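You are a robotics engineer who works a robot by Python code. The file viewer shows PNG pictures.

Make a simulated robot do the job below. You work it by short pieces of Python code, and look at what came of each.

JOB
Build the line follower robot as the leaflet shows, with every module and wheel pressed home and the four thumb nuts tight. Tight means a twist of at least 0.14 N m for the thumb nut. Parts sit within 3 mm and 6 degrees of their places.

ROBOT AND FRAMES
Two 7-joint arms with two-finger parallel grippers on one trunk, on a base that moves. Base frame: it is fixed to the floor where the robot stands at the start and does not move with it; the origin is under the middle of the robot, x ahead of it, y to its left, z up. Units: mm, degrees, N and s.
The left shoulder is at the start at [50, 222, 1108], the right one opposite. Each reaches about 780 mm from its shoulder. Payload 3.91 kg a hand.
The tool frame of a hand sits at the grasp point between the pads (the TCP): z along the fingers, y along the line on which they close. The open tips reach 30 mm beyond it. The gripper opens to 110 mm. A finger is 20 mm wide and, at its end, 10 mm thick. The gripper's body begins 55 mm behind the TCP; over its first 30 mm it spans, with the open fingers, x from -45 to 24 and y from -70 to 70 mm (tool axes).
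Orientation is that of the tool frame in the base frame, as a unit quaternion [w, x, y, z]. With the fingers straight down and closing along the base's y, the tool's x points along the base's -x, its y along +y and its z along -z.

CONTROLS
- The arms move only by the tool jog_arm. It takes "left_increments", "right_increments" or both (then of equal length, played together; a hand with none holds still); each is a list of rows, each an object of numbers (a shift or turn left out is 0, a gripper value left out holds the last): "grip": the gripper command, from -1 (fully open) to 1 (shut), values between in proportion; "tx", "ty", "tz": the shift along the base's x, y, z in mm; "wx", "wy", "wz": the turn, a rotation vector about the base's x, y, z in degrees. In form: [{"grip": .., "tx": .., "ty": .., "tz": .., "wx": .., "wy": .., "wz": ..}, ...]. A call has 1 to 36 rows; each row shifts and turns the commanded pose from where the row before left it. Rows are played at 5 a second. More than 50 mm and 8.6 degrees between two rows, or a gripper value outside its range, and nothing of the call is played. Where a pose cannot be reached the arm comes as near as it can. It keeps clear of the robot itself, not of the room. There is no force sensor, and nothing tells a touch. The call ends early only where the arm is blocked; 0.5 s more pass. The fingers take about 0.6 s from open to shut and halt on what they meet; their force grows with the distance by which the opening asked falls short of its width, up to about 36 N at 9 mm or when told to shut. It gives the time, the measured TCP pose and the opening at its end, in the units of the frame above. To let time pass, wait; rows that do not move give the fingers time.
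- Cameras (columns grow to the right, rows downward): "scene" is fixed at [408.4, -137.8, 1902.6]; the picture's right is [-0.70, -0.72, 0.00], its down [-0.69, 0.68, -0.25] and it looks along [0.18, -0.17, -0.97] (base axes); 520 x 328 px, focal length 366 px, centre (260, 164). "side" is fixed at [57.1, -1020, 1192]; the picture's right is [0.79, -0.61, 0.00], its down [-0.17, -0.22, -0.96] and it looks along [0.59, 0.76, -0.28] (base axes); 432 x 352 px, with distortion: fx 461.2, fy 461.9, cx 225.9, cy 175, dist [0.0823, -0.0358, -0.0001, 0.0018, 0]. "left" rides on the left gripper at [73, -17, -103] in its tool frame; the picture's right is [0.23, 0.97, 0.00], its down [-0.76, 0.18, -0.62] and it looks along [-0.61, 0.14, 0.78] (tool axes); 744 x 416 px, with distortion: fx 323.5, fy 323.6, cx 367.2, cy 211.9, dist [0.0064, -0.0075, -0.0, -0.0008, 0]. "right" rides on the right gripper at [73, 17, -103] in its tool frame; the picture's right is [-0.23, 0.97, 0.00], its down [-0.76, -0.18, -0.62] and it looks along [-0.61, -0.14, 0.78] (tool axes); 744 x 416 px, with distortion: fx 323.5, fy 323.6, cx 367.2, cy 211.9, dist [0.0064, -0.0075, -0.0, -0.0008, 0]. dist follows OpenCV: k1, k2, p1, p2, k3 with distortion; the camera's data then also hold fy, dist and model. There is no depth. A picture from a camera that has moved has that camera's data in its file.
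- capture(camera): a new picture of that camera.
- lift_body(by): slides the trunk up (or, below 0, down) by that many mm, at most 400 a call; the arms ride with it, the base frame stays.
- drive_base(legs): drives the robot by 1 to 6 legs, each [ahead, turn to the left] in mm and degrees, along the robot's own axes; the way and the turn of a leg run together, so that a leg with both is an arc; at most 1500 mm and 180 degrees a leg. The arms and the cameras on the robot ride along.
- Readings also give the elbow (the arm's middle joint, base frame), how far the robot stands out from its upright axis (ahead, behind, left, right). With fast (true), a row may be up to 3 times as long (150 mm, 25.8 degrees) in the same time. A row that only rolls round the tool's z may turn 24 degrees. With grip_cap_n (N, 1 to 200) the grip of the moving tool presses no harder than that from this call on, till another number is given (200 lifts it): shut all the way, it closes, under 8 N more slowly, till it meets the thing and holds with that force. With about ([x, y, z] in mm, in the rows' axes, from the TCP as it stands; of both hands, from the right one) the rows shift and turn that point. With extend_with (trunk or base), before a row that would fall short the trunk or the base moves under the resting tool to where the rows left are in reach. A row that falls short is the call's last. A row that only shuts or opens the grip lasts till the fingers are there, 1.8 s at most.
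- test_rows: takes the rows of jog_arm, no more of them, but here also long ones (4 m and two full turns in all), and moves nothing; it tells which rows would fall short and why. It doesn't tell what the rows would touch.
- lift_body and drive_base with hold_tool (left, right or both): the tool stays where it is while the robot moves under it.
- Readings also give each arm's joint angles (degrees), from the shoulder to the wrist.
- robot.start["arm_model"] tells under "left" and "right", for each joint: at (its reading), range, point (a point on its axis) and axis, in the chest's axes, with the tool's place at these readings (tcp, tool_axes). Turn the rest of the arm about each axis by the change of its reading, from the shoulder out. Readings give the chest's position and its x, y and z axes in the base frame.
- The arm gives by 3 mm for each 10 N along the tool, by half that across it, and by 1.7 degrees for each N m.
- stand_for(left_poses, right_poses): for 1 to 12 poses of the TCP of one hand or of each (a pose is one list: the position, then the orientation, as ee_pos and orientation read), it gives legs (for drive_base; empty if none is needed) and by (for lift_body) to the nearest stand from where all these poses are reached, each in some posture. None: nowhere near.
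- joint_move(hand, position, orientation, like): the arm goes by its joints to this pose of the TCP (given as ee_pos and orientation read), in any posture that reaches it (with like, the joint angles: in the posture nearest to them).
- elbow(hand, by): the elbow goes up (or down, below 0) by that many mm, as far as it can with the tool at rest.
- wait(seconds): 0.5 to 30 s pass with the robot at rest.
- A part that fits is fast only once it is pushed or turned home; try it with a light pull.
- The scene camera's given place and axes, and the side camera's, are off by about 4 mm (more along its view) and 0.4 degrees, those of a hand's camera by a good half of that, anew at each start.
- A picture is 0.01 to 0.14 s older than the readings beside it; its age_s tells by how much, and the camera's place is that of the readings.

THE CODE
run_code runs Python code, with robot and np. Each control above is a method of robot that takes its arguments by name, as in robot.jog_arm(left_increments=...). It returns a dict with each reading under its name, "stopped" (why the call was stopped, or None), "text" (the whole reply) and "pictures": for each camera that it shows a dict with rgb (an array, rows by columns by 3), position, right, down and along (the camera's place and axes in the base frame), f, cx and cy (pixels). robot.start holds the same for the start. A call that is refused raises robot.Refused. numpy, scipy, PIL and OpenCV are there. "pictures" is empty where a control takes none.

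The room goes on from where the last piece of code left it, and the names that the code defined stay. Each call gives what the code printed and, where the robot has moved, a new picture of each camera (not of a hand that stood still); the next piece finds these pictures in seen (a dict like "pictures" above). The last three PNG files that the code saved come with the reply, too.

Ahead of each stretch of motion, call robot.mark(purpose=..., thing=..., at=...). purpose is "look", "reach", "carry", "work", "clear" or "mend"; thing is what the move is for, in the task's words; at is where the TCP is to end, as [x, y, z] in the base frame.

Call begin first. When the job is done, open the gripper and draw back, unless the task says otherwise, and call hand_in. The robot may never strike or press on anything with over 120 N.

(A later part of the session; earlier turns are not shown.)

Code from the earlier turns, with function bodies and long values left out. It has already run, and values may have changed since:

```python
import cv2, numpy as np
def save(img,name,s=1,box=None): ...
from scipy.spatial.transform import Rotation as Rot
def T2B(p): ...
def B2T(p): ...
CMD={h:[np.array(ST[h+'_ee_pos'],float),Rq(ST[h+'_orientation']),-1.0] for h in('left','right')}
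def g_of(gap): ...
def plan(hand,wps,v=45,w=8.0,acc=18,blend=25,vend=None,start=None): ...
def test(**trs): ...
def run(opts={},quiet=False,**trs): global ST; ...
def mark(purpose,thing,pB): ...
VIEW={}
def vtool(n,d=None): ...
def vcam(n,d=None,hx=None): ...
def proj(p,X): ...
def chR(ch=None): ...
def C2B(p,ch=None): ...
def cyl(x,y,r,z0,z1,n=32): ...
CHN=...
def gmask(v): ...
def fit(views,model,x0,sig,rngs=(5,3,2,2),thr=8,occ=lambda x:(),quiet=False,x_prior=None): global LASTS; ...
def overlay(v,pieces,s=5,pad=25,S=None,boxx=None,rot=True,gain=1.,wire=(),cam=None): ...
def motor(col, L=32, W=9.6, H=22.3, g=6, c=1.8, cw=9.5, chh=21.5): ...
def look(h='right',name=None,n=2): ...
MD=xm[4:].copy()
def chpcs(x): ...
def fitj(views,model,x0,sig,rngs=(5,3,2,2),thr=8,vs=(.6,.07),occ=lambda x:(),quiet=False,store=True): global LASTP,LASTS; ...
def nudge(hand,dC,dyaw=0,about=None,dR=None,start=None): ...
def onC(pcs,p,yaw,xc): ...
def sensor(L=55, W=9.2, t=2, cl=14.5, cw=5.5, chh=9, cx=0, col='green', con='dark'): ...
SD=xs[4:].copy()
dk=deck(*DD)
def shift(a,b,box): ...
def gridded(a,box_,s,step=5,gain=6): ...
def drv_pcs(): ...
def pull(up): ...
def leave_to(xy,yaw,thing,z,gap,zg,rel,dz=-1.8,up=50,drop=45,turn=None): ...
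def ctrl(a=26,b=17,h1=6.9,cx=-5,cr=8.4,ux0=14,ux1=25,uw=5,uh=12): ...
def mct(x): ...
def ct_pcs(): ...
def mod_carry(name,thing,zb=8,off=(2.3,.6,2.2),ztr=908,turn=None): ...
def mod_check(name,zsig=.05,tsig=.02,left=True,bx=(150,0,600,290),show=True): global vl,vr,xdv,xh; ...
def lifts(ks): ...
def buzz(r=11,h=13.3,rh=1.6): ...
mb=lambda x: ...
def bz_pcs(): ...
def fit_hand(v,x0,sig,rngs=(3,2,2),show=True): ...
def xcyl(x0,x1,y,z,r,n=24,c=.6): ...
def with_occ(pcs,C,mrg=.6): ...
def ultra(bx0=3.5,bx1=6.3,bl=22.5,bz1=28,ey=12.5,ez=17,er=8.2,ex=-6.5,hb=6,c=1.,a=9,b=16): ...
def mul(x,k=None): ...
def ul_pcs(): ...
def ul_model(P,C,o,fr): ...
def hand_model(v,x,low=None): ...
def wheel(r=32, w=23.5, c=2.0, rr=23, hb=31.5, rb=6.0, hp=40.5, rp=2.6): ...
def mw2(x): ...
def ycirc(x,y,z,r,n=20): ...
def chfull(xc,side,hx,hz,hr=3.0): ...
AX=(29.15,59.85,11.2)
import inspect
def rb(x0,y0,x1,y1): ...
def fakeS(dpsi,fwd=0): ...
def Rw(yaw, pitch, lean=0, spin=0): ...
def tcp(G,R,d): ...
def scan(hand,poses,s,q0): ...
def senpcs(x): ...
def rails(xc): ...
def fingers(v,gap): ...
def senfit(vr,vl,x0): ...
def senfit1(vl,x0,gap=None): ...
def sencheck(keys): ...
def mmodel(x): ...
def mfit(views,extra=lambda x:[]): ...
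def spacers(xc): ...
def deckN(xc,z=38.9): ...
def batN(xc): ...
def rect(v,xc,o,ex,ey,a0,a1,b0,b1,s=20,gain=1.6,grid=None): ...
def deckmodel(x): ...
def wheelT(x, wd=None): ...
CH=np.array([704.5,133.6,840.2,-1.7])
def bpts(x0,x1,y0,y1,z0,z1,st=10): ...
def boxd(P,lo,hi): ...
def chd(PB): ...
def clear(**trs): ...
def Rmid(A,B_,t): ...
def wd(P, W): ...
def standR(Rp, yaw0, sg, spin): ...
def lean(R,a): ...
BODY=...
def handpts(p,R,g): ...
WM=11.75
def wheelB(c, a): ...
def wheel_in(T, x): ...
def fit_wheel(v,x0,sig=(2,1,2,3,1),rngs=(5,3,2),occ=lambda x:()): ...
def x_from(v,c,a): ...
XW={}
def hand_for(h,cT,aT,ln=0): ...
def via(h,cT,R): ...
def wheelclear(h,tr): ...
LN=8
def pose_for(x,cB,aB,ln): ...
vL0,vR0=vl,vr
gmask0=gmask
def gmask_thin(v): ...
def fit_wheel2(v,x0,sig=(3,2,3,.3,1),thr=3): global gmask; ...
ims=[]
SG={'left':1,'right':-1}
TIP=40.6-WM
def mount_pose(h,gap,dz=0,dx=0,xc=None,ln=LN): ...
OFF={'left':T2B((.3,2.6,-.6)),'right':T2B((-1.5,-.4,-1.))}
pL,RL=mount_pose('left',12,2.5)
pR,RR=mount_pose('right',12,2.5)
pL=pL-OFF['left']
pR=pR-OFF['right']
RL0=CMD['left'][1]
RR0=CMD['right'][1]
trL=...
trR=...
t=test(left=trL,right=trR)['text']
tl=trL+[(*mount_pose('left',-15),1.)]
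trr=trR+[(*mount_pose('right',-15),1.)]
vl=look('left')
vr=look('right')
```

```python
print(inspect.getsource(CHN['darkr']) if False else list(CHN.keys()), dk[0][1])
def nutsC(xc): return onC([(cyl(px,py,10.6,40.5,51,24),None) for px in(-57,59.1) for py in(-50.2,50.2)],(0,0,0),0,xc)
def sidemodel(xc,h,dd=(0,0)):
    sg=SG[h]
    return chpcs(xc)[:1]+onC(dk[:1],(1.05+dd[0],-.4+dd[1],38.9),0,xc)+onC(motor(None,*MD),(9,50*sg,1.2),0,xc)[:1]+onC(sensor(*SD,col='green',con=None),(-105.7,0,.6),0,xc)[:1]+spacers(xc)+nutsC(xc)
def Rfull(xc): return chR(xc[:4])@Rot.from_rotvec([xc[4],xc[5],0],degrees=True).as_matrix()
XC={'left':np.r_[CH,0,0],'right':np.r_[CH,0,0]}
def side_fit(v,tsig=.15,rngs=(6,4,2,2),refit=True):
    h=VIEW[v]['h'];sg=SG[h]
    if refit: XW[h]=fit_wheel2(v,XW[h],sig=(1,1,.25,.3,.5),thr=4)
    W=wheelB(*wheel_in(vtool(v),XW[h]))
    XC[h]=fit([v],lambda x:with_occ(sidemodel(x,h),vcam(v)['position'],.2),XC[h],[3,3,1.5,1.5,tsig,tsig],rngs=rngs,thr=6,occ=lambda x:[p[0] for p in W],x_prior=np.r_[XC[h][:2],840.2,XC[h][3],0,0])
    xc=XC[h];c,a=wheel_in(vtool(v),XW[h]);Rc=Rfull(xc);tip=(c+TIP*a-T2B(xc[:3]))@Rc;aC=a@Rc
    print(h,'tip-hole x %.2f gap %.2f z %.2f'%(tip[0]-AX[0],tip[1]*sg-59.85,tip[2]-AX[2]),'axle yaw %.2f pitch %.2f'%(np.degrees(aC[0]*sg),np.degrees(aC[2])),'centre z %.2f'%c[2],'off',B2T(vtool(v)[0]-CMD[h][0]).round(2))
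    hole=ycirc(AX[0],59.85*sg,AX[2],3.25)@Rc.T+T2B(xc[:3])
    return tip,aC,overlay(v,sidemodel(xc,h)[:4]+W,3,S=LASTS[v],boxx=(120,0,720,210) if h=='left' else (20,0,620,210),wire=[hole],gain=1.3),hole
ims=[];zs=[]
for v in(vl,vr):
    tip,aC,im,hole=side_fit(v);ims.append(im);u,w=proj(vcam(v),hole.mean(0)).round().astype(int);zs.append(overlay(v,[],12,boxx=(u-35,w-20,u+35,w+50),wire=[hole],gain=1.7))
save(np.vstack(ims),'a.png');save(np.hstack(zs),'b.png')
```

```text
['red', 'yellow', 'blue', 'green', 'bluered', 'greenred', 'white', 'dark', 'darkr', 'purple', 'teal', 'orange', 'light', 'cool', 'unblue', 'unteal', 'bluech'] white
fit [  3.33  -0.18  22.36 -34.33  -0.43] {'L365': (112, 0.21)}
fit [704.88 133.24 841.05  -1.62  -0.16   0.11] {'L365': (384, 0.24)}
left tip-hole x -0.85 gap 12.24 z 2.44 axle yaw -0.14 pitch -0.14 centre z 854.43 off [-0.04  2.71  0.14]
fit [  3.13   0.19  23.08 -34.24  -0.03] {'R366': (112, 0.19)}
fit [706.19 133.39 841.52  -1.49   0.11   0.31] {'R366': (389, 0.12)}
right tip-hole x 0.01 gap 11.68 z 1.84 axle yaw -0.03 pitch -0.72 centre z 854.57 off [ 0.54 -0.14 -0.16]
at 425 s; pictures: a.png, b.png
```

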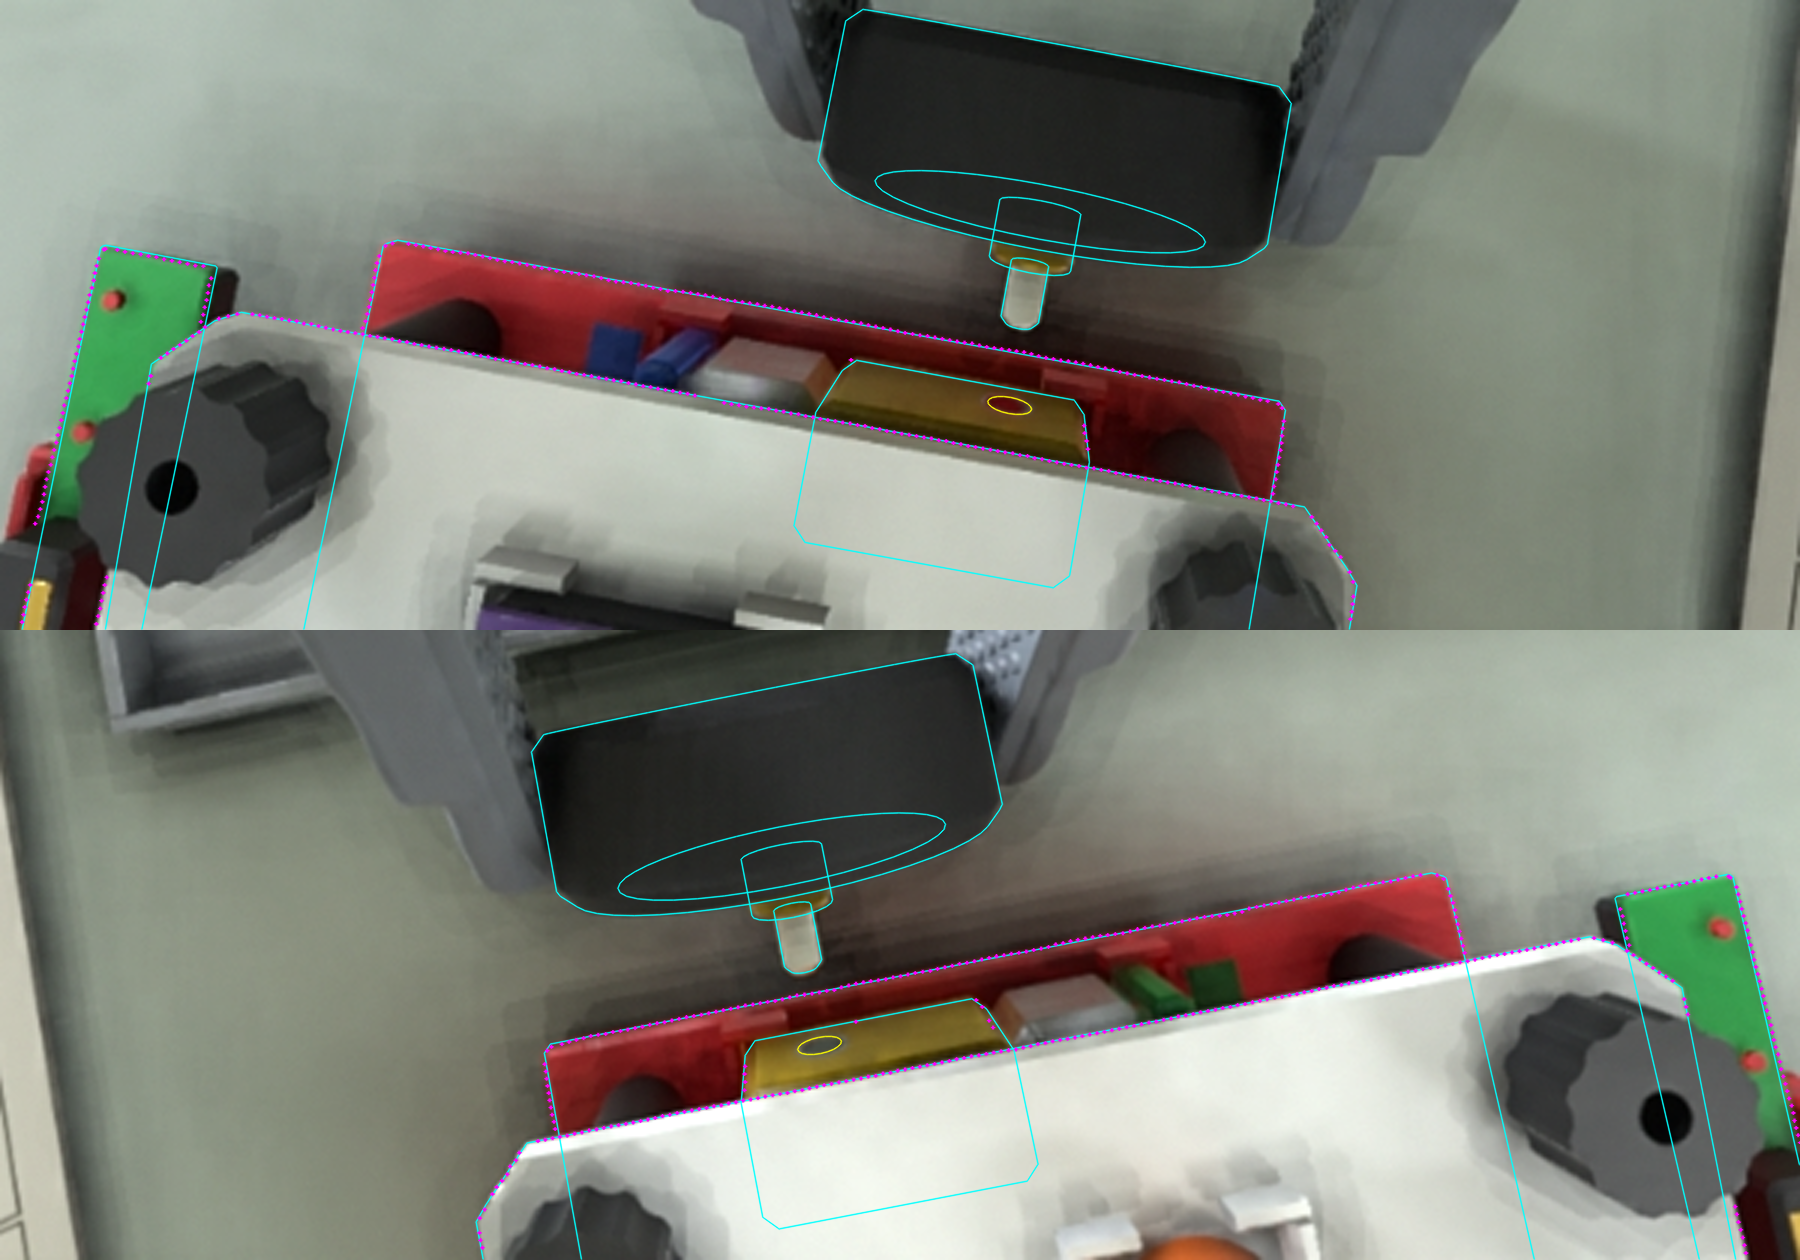

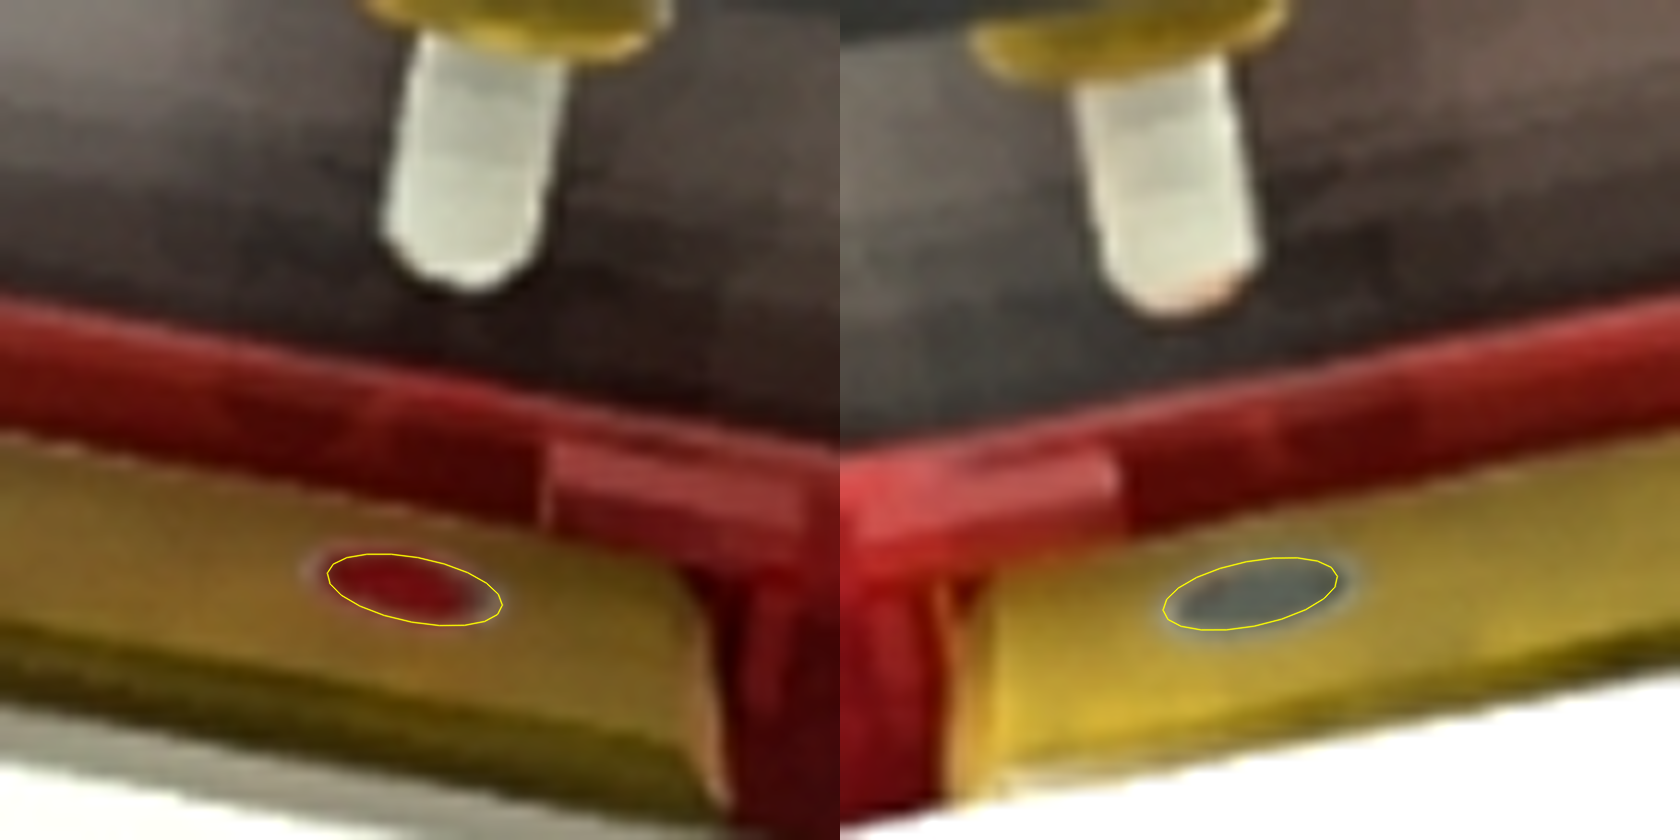

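```python
AX=(28.7,59.85,11.2)
CH=np.array([705.3,133.3,840.6,-1.58])
def wmove(h,dx,din,dz,dR=None):
    c,a=wheel_in(CMD[h][:2],XW[h]);return nudge(h,(dx,-SG[h]*din,dz),about=c+TIP*a,dR=dR)
pL,RL=wmove('left',.35,10.7,-2.3);pR,RR=wmove('right',-.45,10.2,-1.9,dR=[.3,0,0])
trL=plan('left',[(pL,RL,1.)],v=5,acc=5);trR=plan('right',[(pR,RR,1.)],v=5,acc=5)
mark('carry','wheels',pR);run(left=trL,right=trR)
def wlook(**kw):
    global vl,vr
    vl=look('left');vr=look('right');ims=[];zs=[];out={}
    for v in(vl,vr):
        tip,aC,im,hole=side_fit(v,**kw);ims.append(im);u,w=proj(vcam(v),hole.mean(0)).round().astype(int);zs.append(overlay(v,[],14,boxx=(u-30,w-18,u+30,w+30),wire=[hole],gain=1.7));out[VIEW[v]['h']]=tip
    save(np.vstack(ims),'a.png');save(np.hstack(zs),'b.png');return out
o=wlook()
```

```text
left T [734.89 239.44 870.2 ] read-cmd [0.64 4.03 1.81] rot [ 0.1  -0.37 -0.15] gap 63.4 q [84.9, 30.0, -99.5, 46.9, 130.1, -67.7, 87.0]
right T [726.73  27.43 869.7 ] read-cmd [-2.22  0.22 -0.18] rot [ 0.08 -0.06  0.1 ] gap 63.2 q [71.4, 21.2, -73.4, 66.3, 89.5, -61.6, 131.2]
fit [  3.14  -0.15  22.7  -34.24  -0.45] {'L367': (99, 0.26)}
fit [704.95 134.04 840.19  -1.68   0.08   0.11] {'L367': (375, 0.28)}
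left tip-hole x -0.09 gap 2.34 z 1.03 axle yaw -0.08 pitch 0.06 centre z 852.45 off [0.02 4.21 0.89]
fit [  3.03   0.19  23.25 -34.37  -0.11] {'R368': (100, 0.15)}
fit [704.43 133.67 840.5   -1.58   0.03   0.3 ] {'R368': (393, 0.14)}
right tip-hole x -0.58 gap 1.77 z 0.64 axle yaw 0.04 pitch -0.14 centre z 852.22 off [-1.91 -0.27 -0.35]
at 426 s; pictures: scene, right, left, side, a.png, b.png
```

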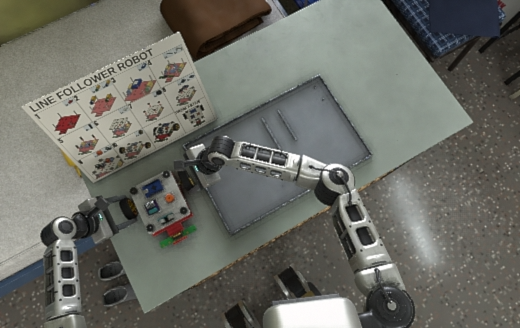

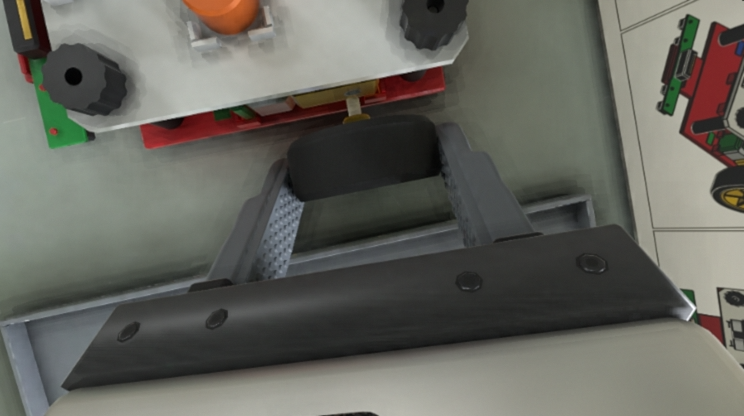

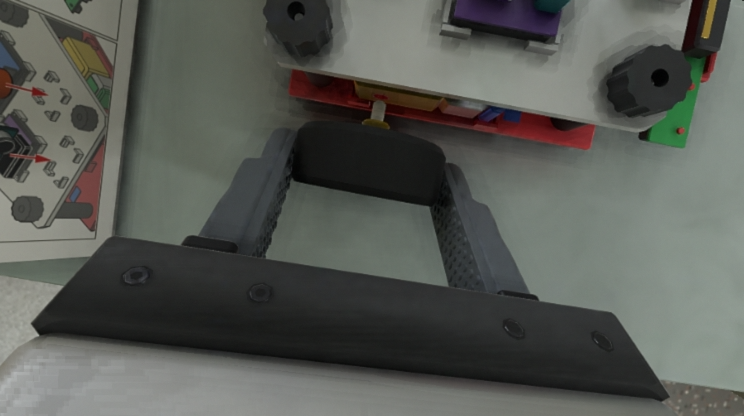

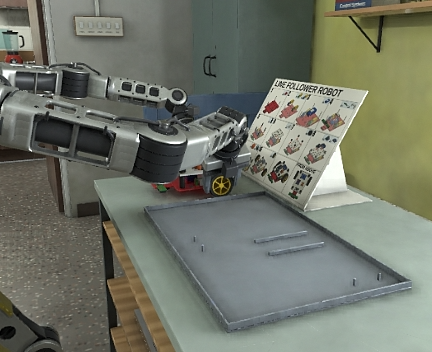

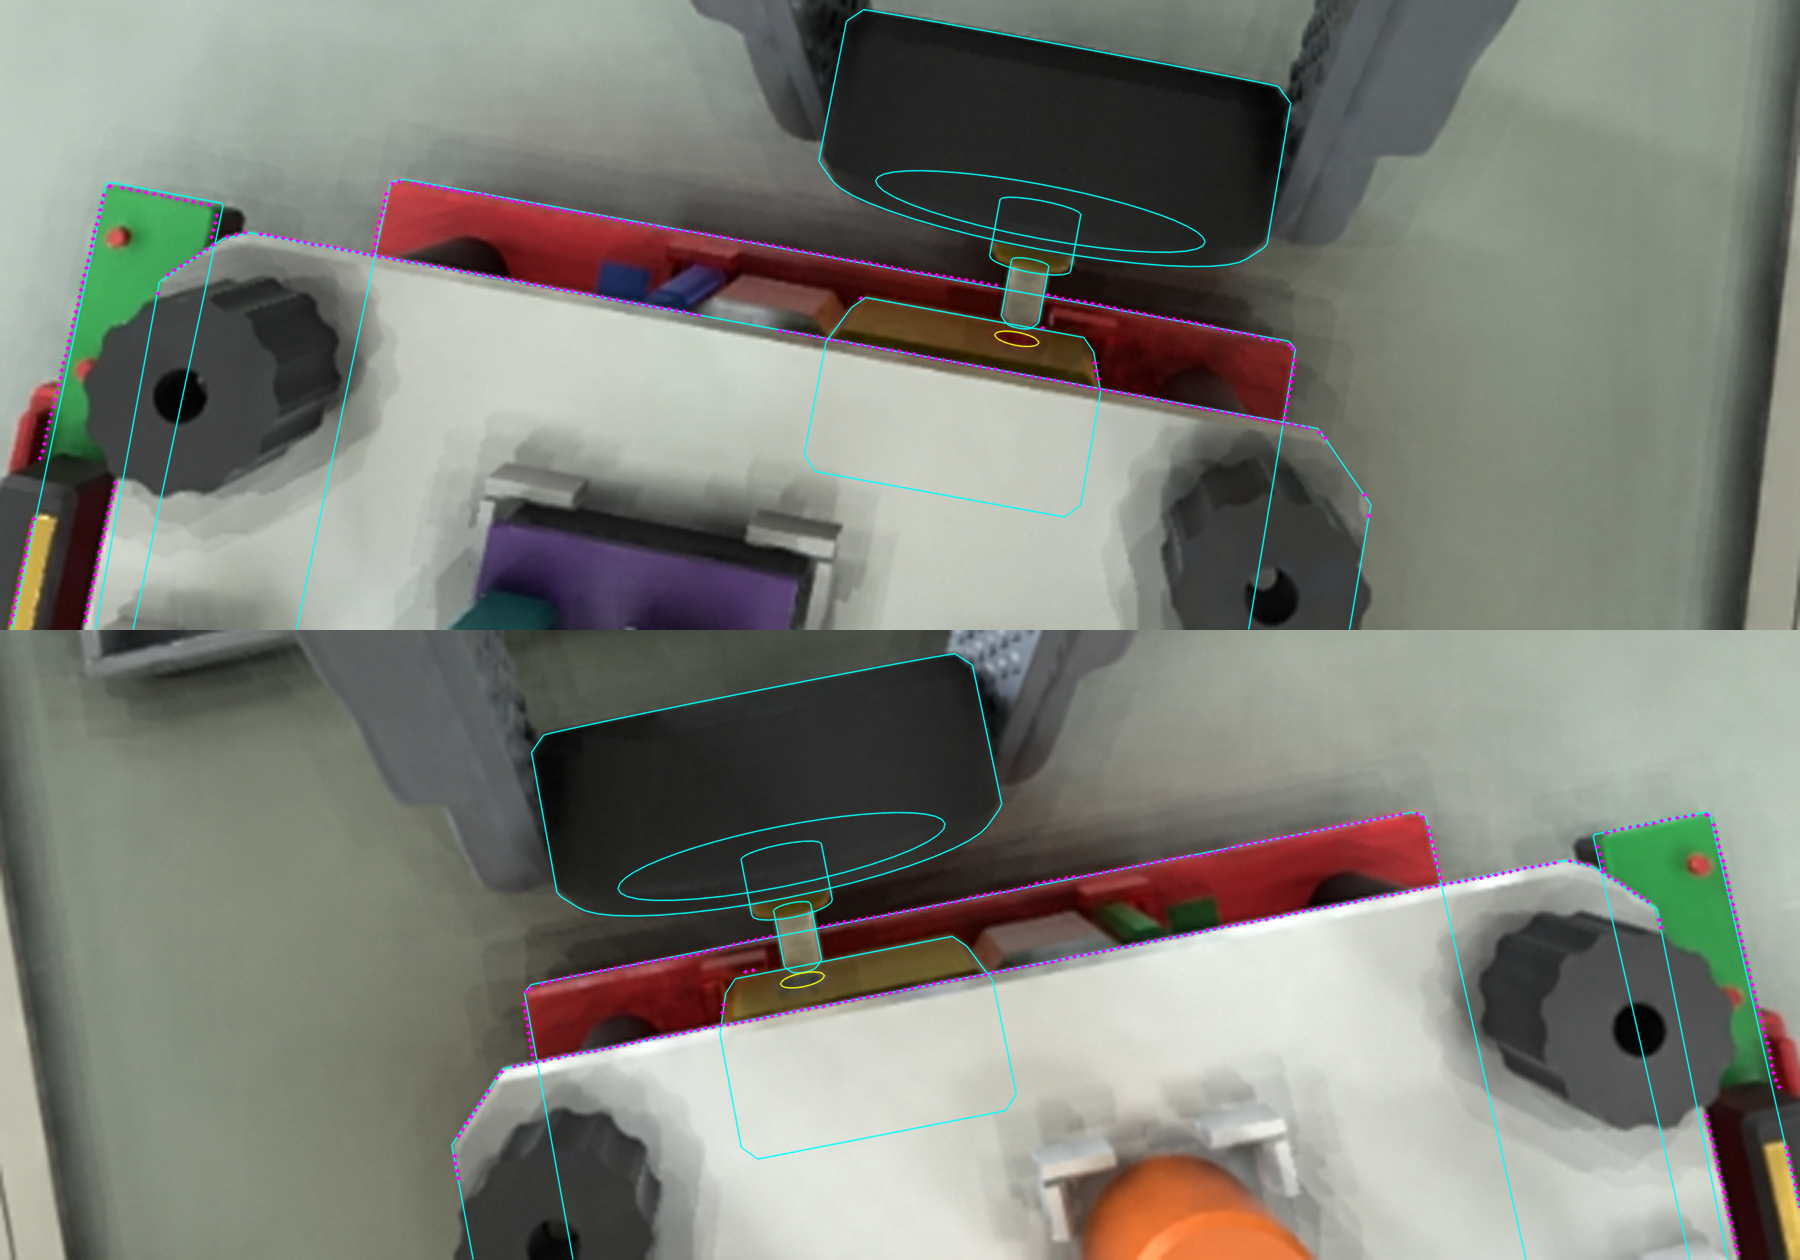

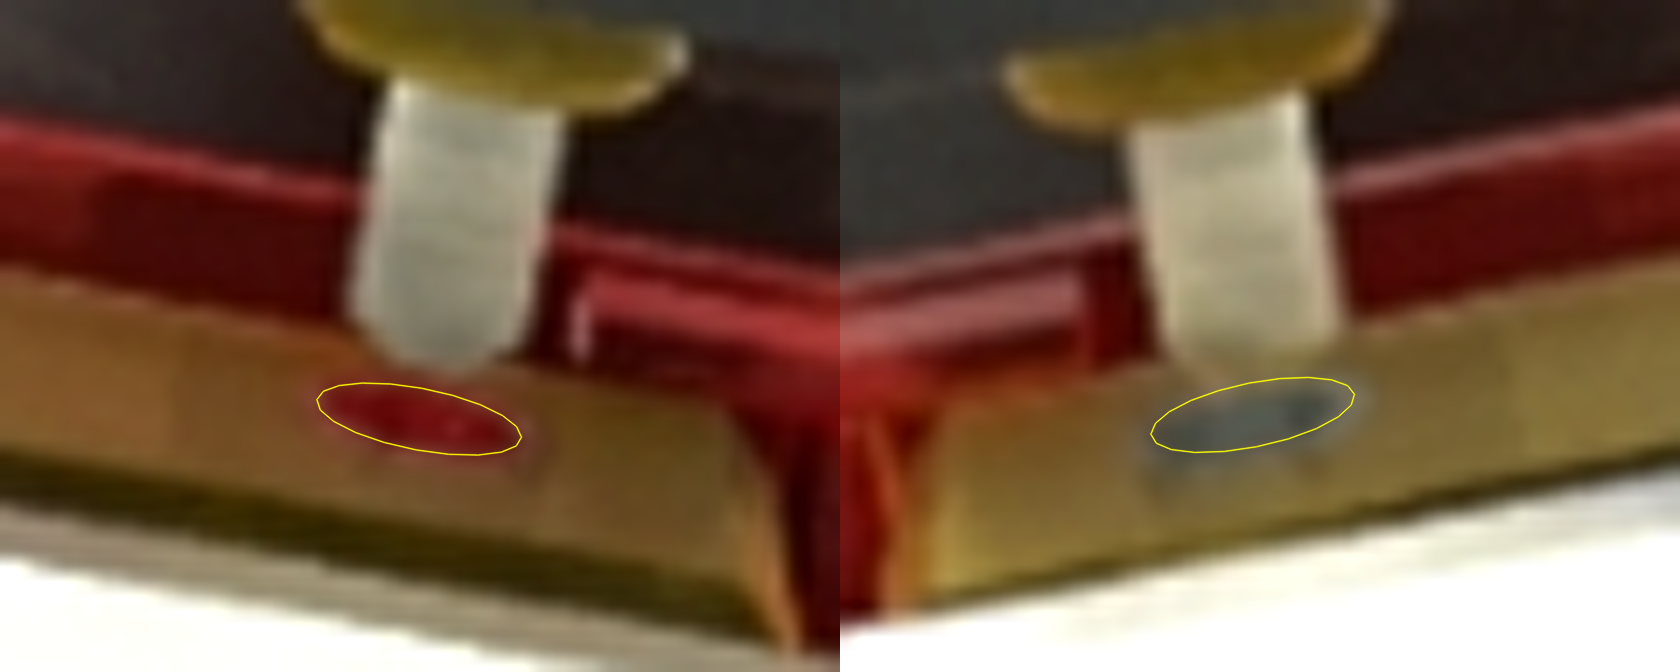

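```python
pL,RL=wmove('left',.05,5.8,-.5);pR,RR=wmove('right',.5,5.2,-.6)
trL=[(*wmove('left',.05,1.2,-.5),1.)];trR=[(*wmove('right',.5,.8,-.6),1.)]
trL+=plan('left',[(pL,RL,1.)],v=2.4,acc=5,start=trL[-1]);trR+=plan('right',[(pR,RR,1.)],v=2.4,acc=5,start=trR[-1])
mark('work','wheels',pR);run(left=trL,right=trR)
o=wlook(refit=False)
```

```text
left T [734.52 233.76 869.2 ] read-cmd [0.38 4.15 1.31] rot [ 0.1  -0.37 -0.15] gap 63.4 q [84.9, 29.6, -99.5, 47.1, 129.9, -67.4, 87.6]
right T [728.68  30.63 870.2 ] read-cmd [-0.91 -1.76  0.92] rot [-0.    0.01  0.11] gap 63.2 q [71.5, 20.3, -73.5, 65.5, 89.2, -61.7, 131.3]
fit [704.38 133.35 840.15  -1.61   0.18   0.11] {'L369': (360, 0.29)}
left tip-hole x 0.32 gap -1.87 z 0.98 axle yaw -0.14 pitch 0.10 centre z 852.49 off [-0.27  5.09  1.44]
fit [705.52 133.66 840.25  -1.53  -0.04   0.4 ] {'R370': (381, 0.18)}
right tip-hole x -0.07 gap -1.85 z 0.50 axle yaw -0.03 pitch -0.22 centre z 851.93 off [-0.77 -1.77  0.  ]
at 427 s; pictures: scene, right, left, side, a.png, b.png
```

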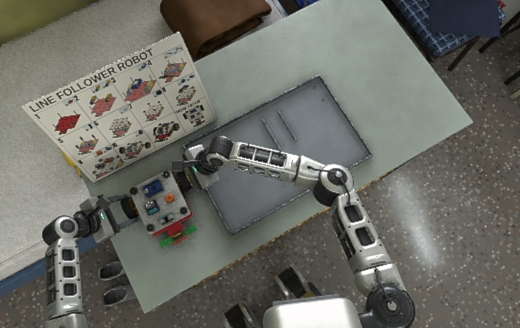

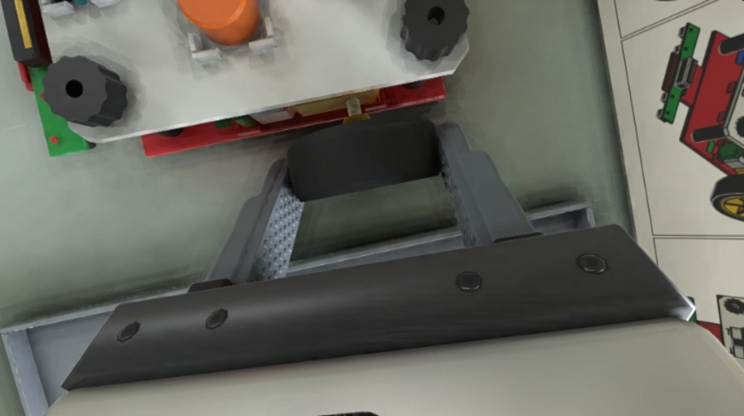

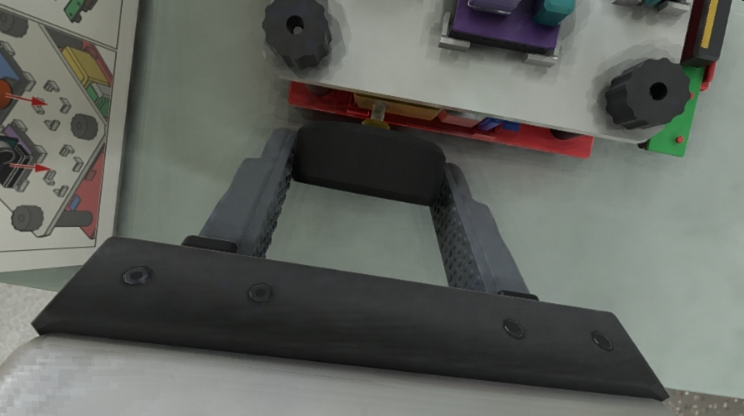

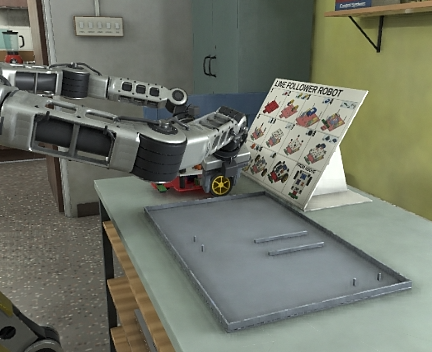

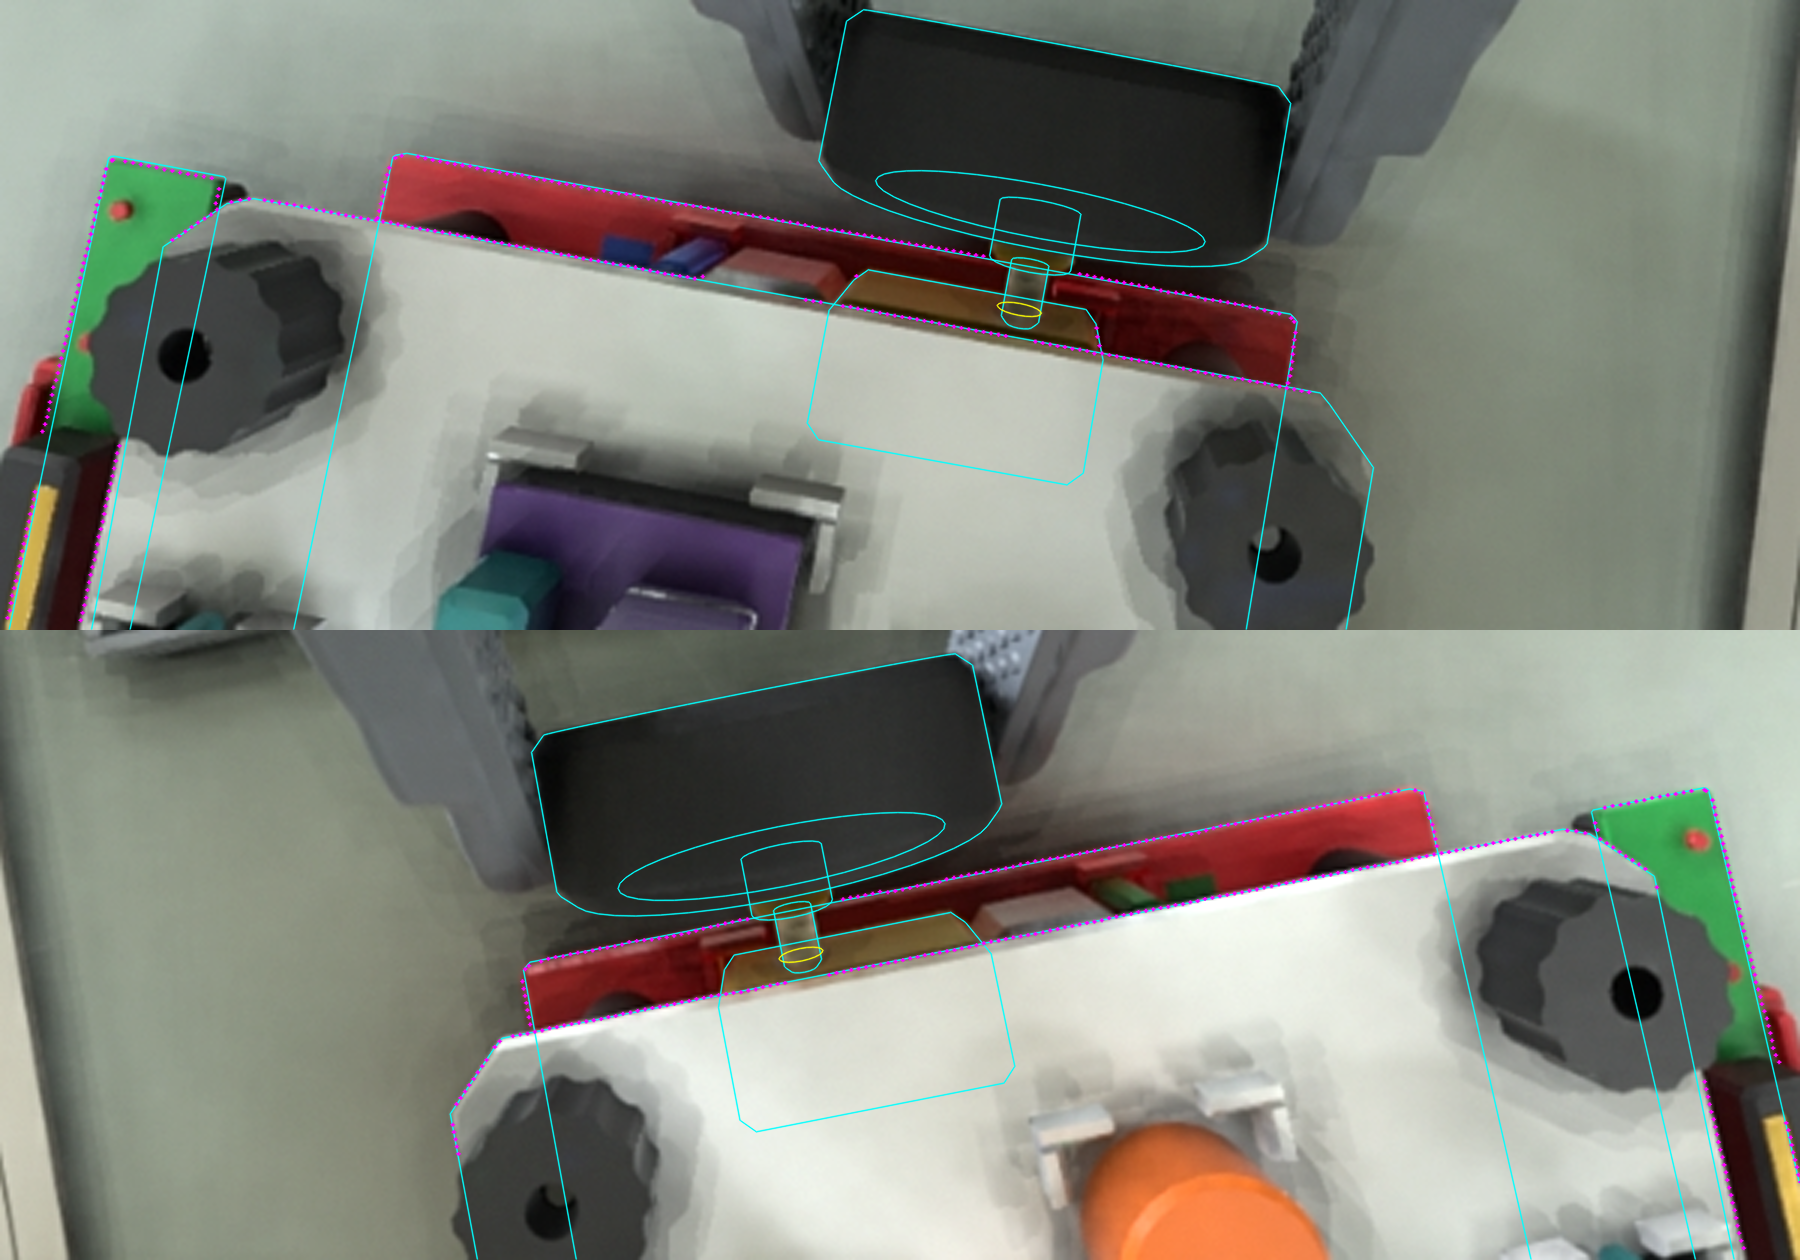

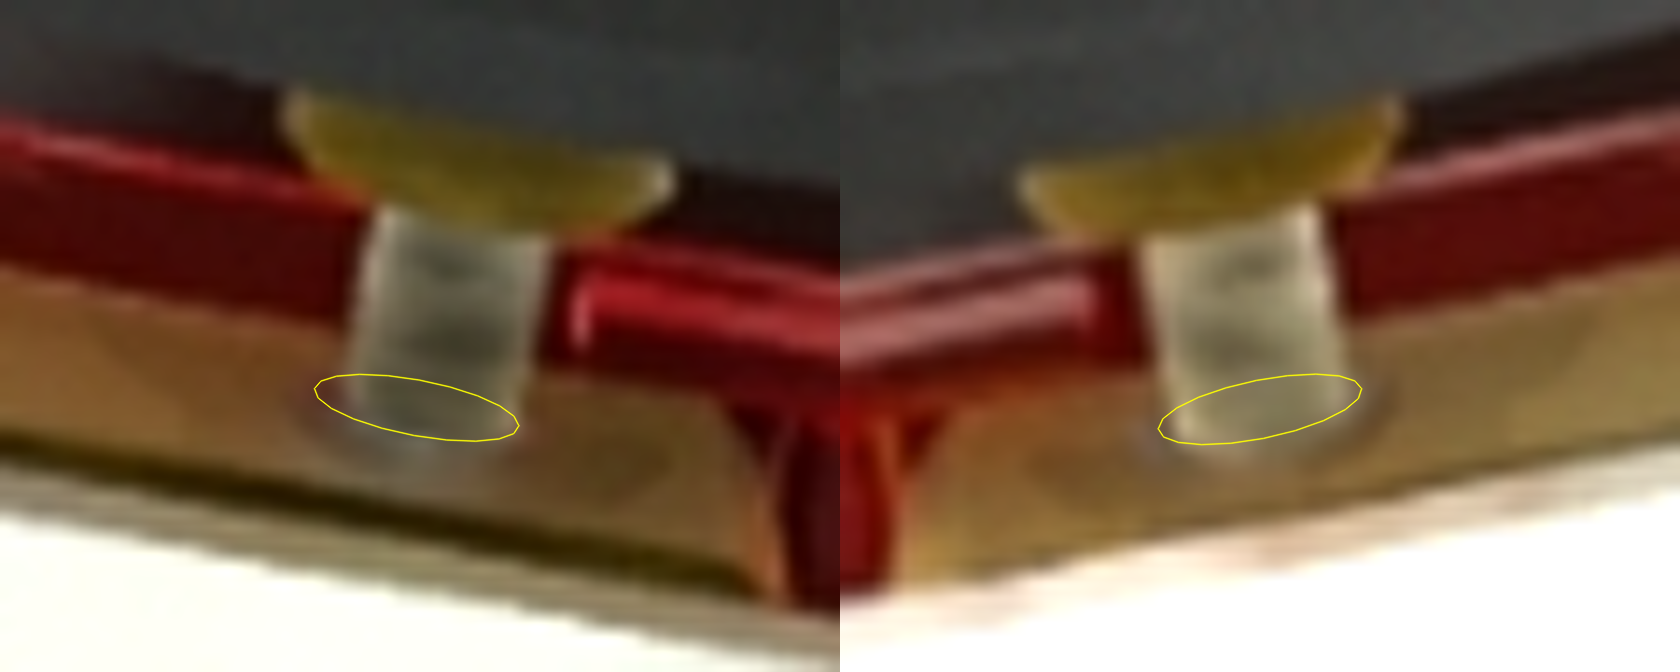

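```python
pL,RL=wmove('left',-.1,4.5,0);pR,RR=wmove('right',0,4.5,0)
trL=plan('left',[(pL,RL,1.)],v=2.4,acc=5);trR=plan('right',[(pR,RR,1.)],v=2.4,acc=5)
mark('work','wheels',pR);run(left=trL,right=trR)
o=wlook(refit=False)
for a,b in(('L369',vl),('R370',vr)): print(shift(a,b,(300,150,440,215)))
```

```text
left T [732.66 229.44 869.5 ] read-cmd [-1.26  4.33  1.61] rot [ 0.1  -0.37 -0.15] gap 63.4 q [84.9, 29.5, -99.5, 47.8, 129.6, -66.9, 88.3]
right T [728.89  36.16 869.6 ] read-cmd [-0.83 -0.73  0.32] rot [-0.33 -0.01  0.01] gap 63.2 q [71.8, 19.4, -73.7, 64.8, 88.7, -61.7, 131.9]
fit [704.2  134.89 839.79  -1.63   1.     0.09] {'L371': (253, 0.2)}
left tip-hole x 0.13 gap -7.18 z 0.69 axle yaw -0.11 pitch 0.91 centre z 852.59 off [-0.56  5.63  1.54]
fit [705.48 134.85 840.72  -1.46  -0.1    0.37] {'R372': (322, 0.17)}
right tip-hole x 0.13 gap -5.76 z 0.18 axle yaw -0.18 pitch -0.46 centre z 852.31 off [-0.66 -1.03  0.46]
[ 0.16 -0.01]
[-0.3   0.15]
at 428 s; pictures: scene, right, left, side, a.png, b.png
```

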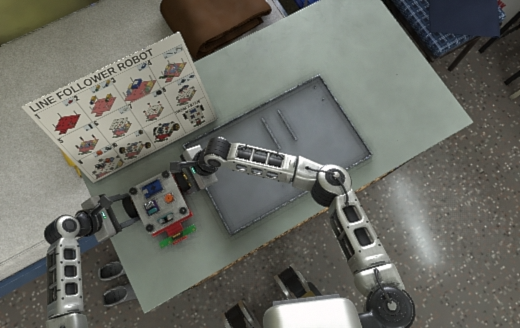

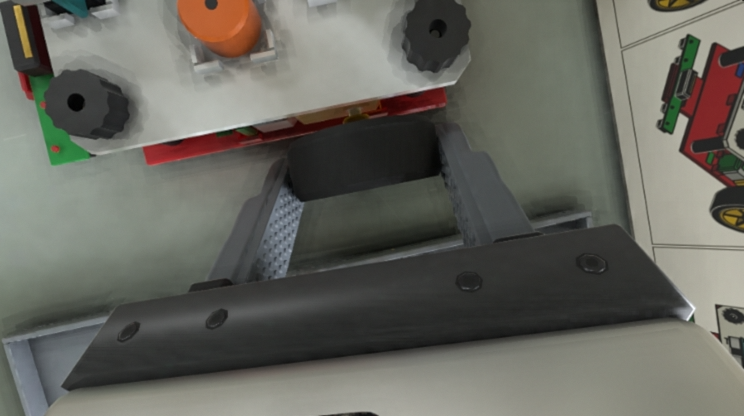

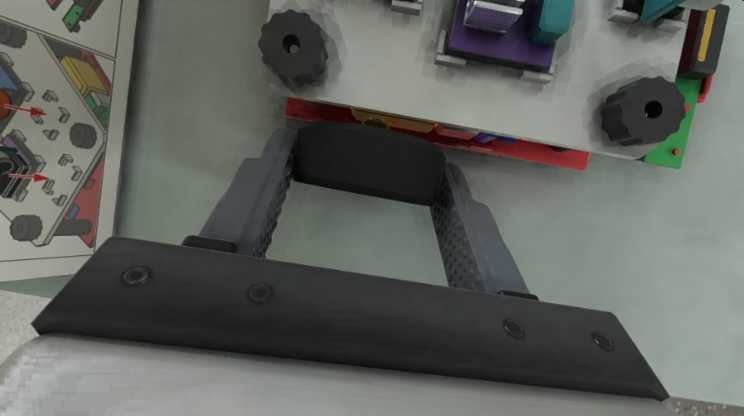

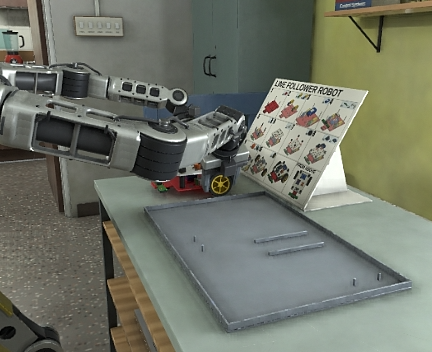

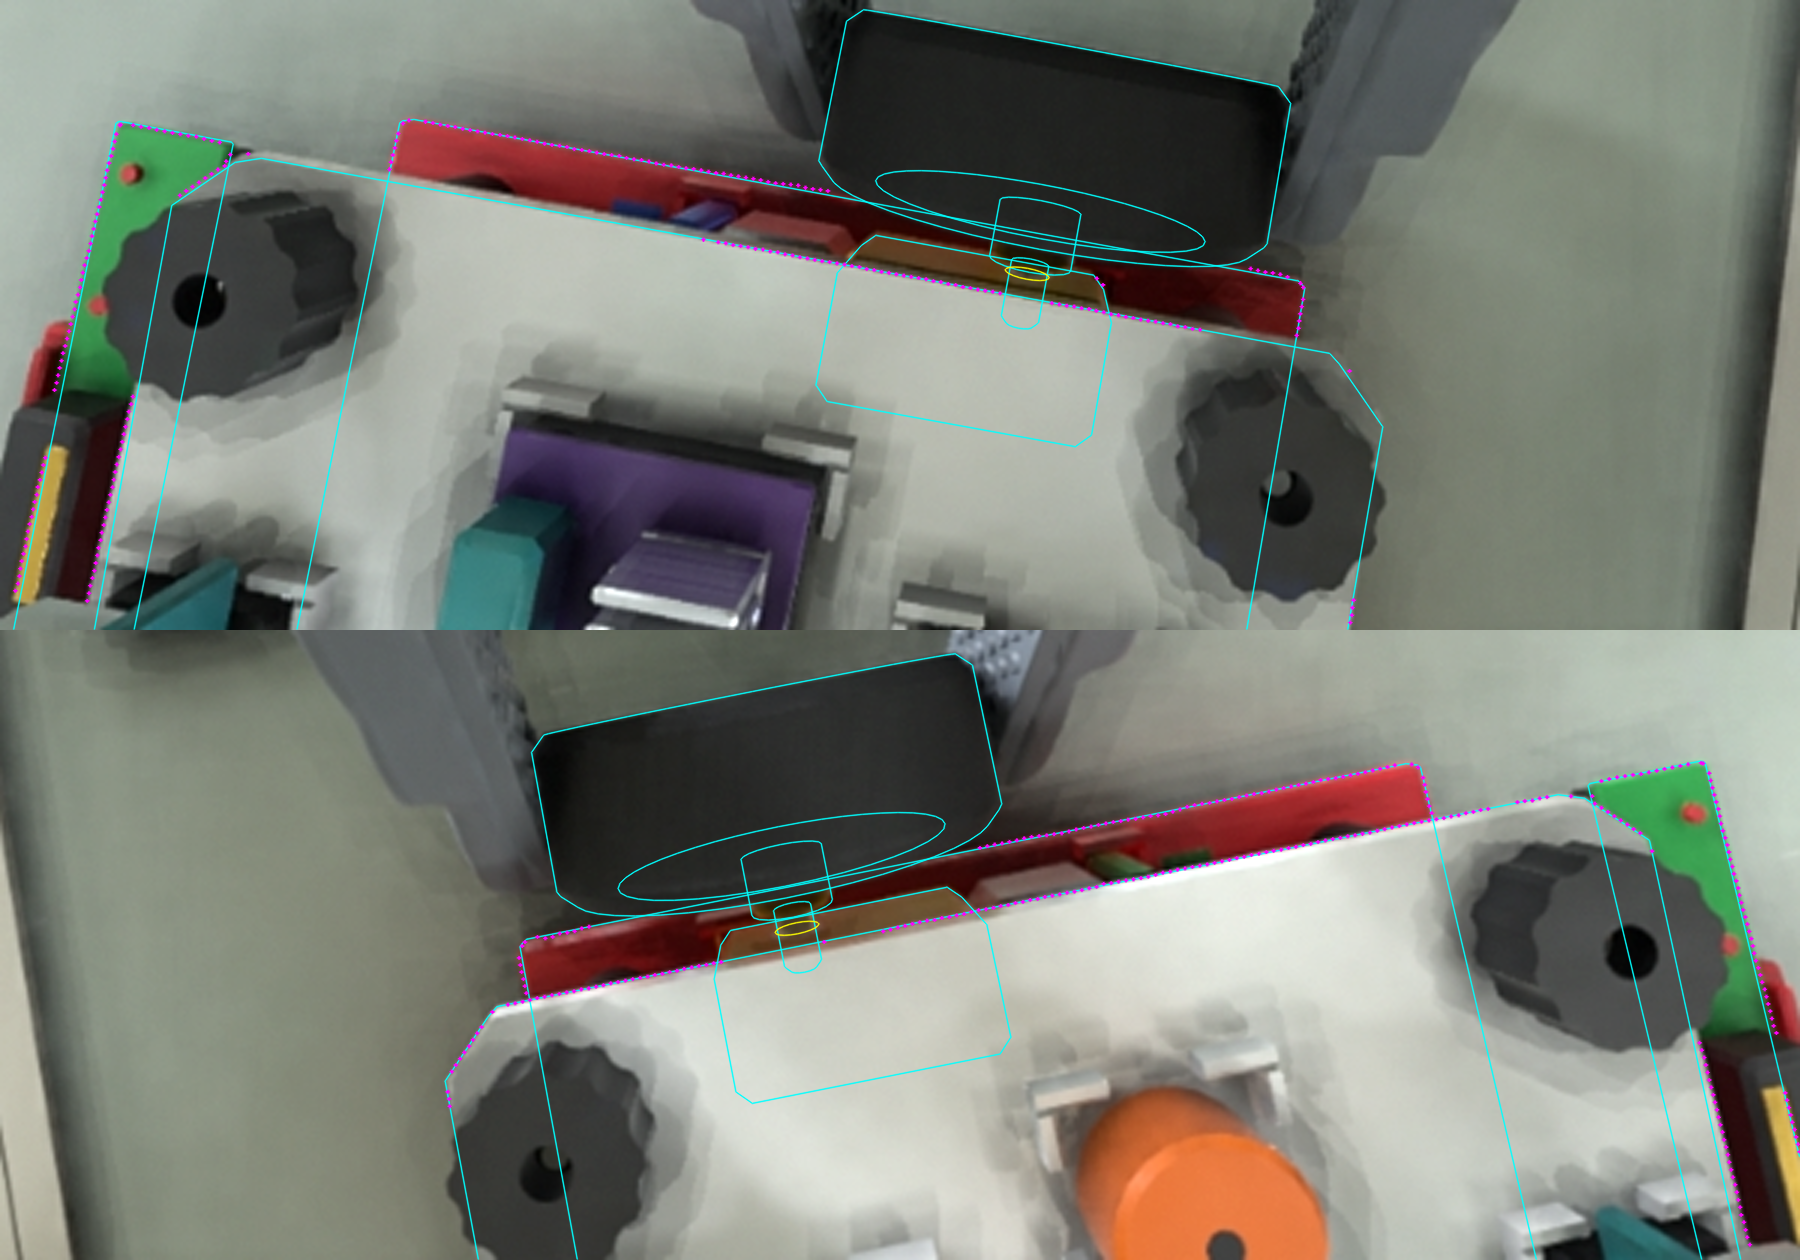

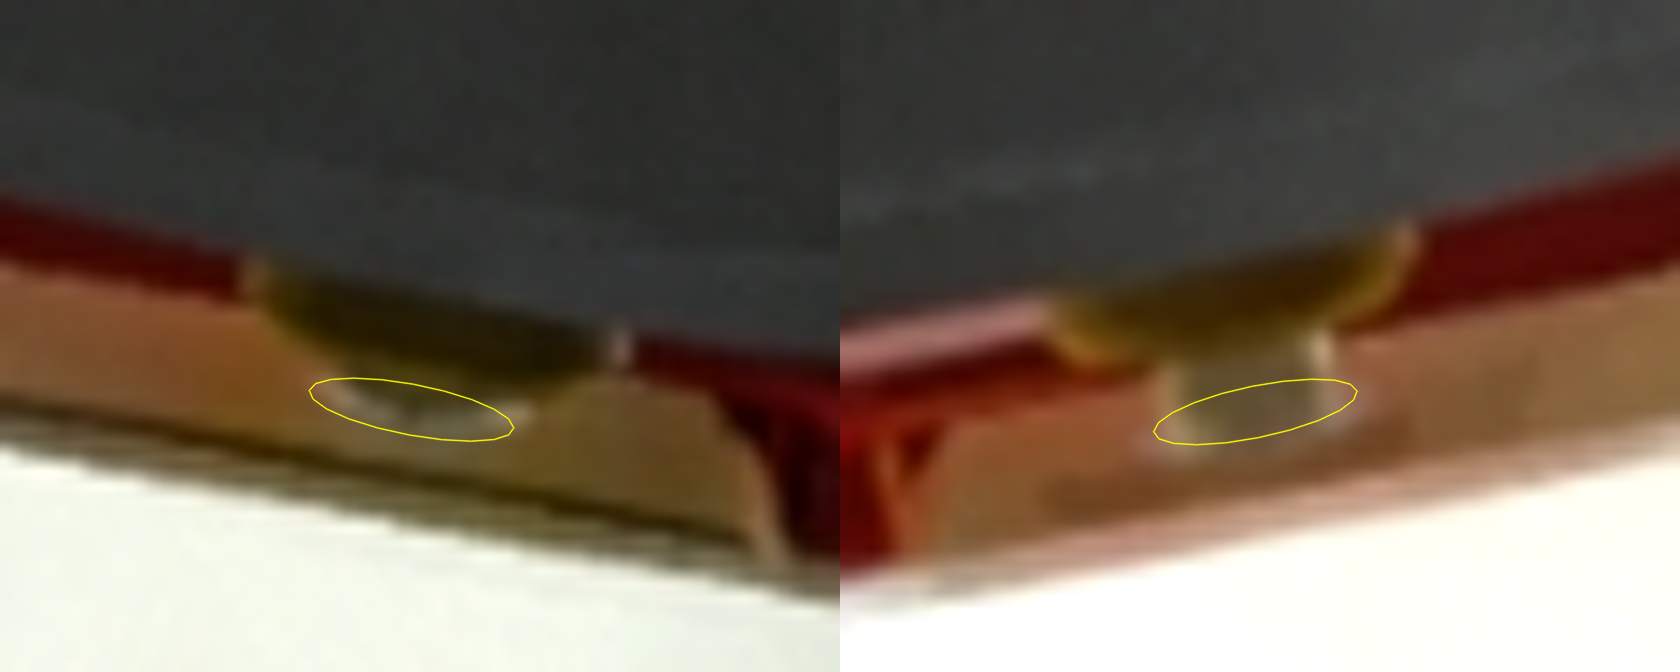

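```python
pL,RL=wmove('left',0,5.0,-.2);pR,RR=wmove('right',0,5.0,-.6)
trL=plan('left',[(pL,RL,1.)],v=2.4,acc=5);trR=plan('right',[(pR,RR,1.)],v=2.4,acc=5)
mark('work','wheels',pR);run(left=trL,right=trR)
o=wlook(refit=False,tsig=.08)
for a,b in(('L369',vl),('R370',vr)): print(shift(a,b,(300,150,440,215)))
```

```text
left T [734.94 227.46 869.4 ] read-cmd [1.15 7.34 1.71] rot [ 0.15 -0.35  0.18] gap 63.4 q [84.9, 29.3, -100.6, 48.1, 130.3, -65.7, 88.4]
right T [728.76  38.19 870.  ] read-cmd [-1.09 -3.69  1.32] rot [-0.36 -0.03  0.1 ] gap 63.2 q [71.4, 18.8, -73.8, 64.1, 88.5, -61.4, 131.5]
fit [704.81 133.64 839.45  -1.73   0.89   0.12] {'L373': (275, 0.22)}
left tip-hole x 0.08 gap -8.65 z 0.77 axle yaw 0.25 pitch 0.73 centre z 852.23 off [-0.01  7.86  1.4 ]
fit [705.62 133.84 840.7   -1.61   0.03   0.4 ] {'R374': (297, 0.16)}
right tip-hole x 0.11 gap -9.23 z 0.33 axle yaw 0.02 pitch -0.63 centre z 852.30 off [-0.67 -3.66  1.06]
[ 0.07 -0.01]
[-0.36  0.1 ]
at 429 s; pictures: scene, side, a.png, b.png
```

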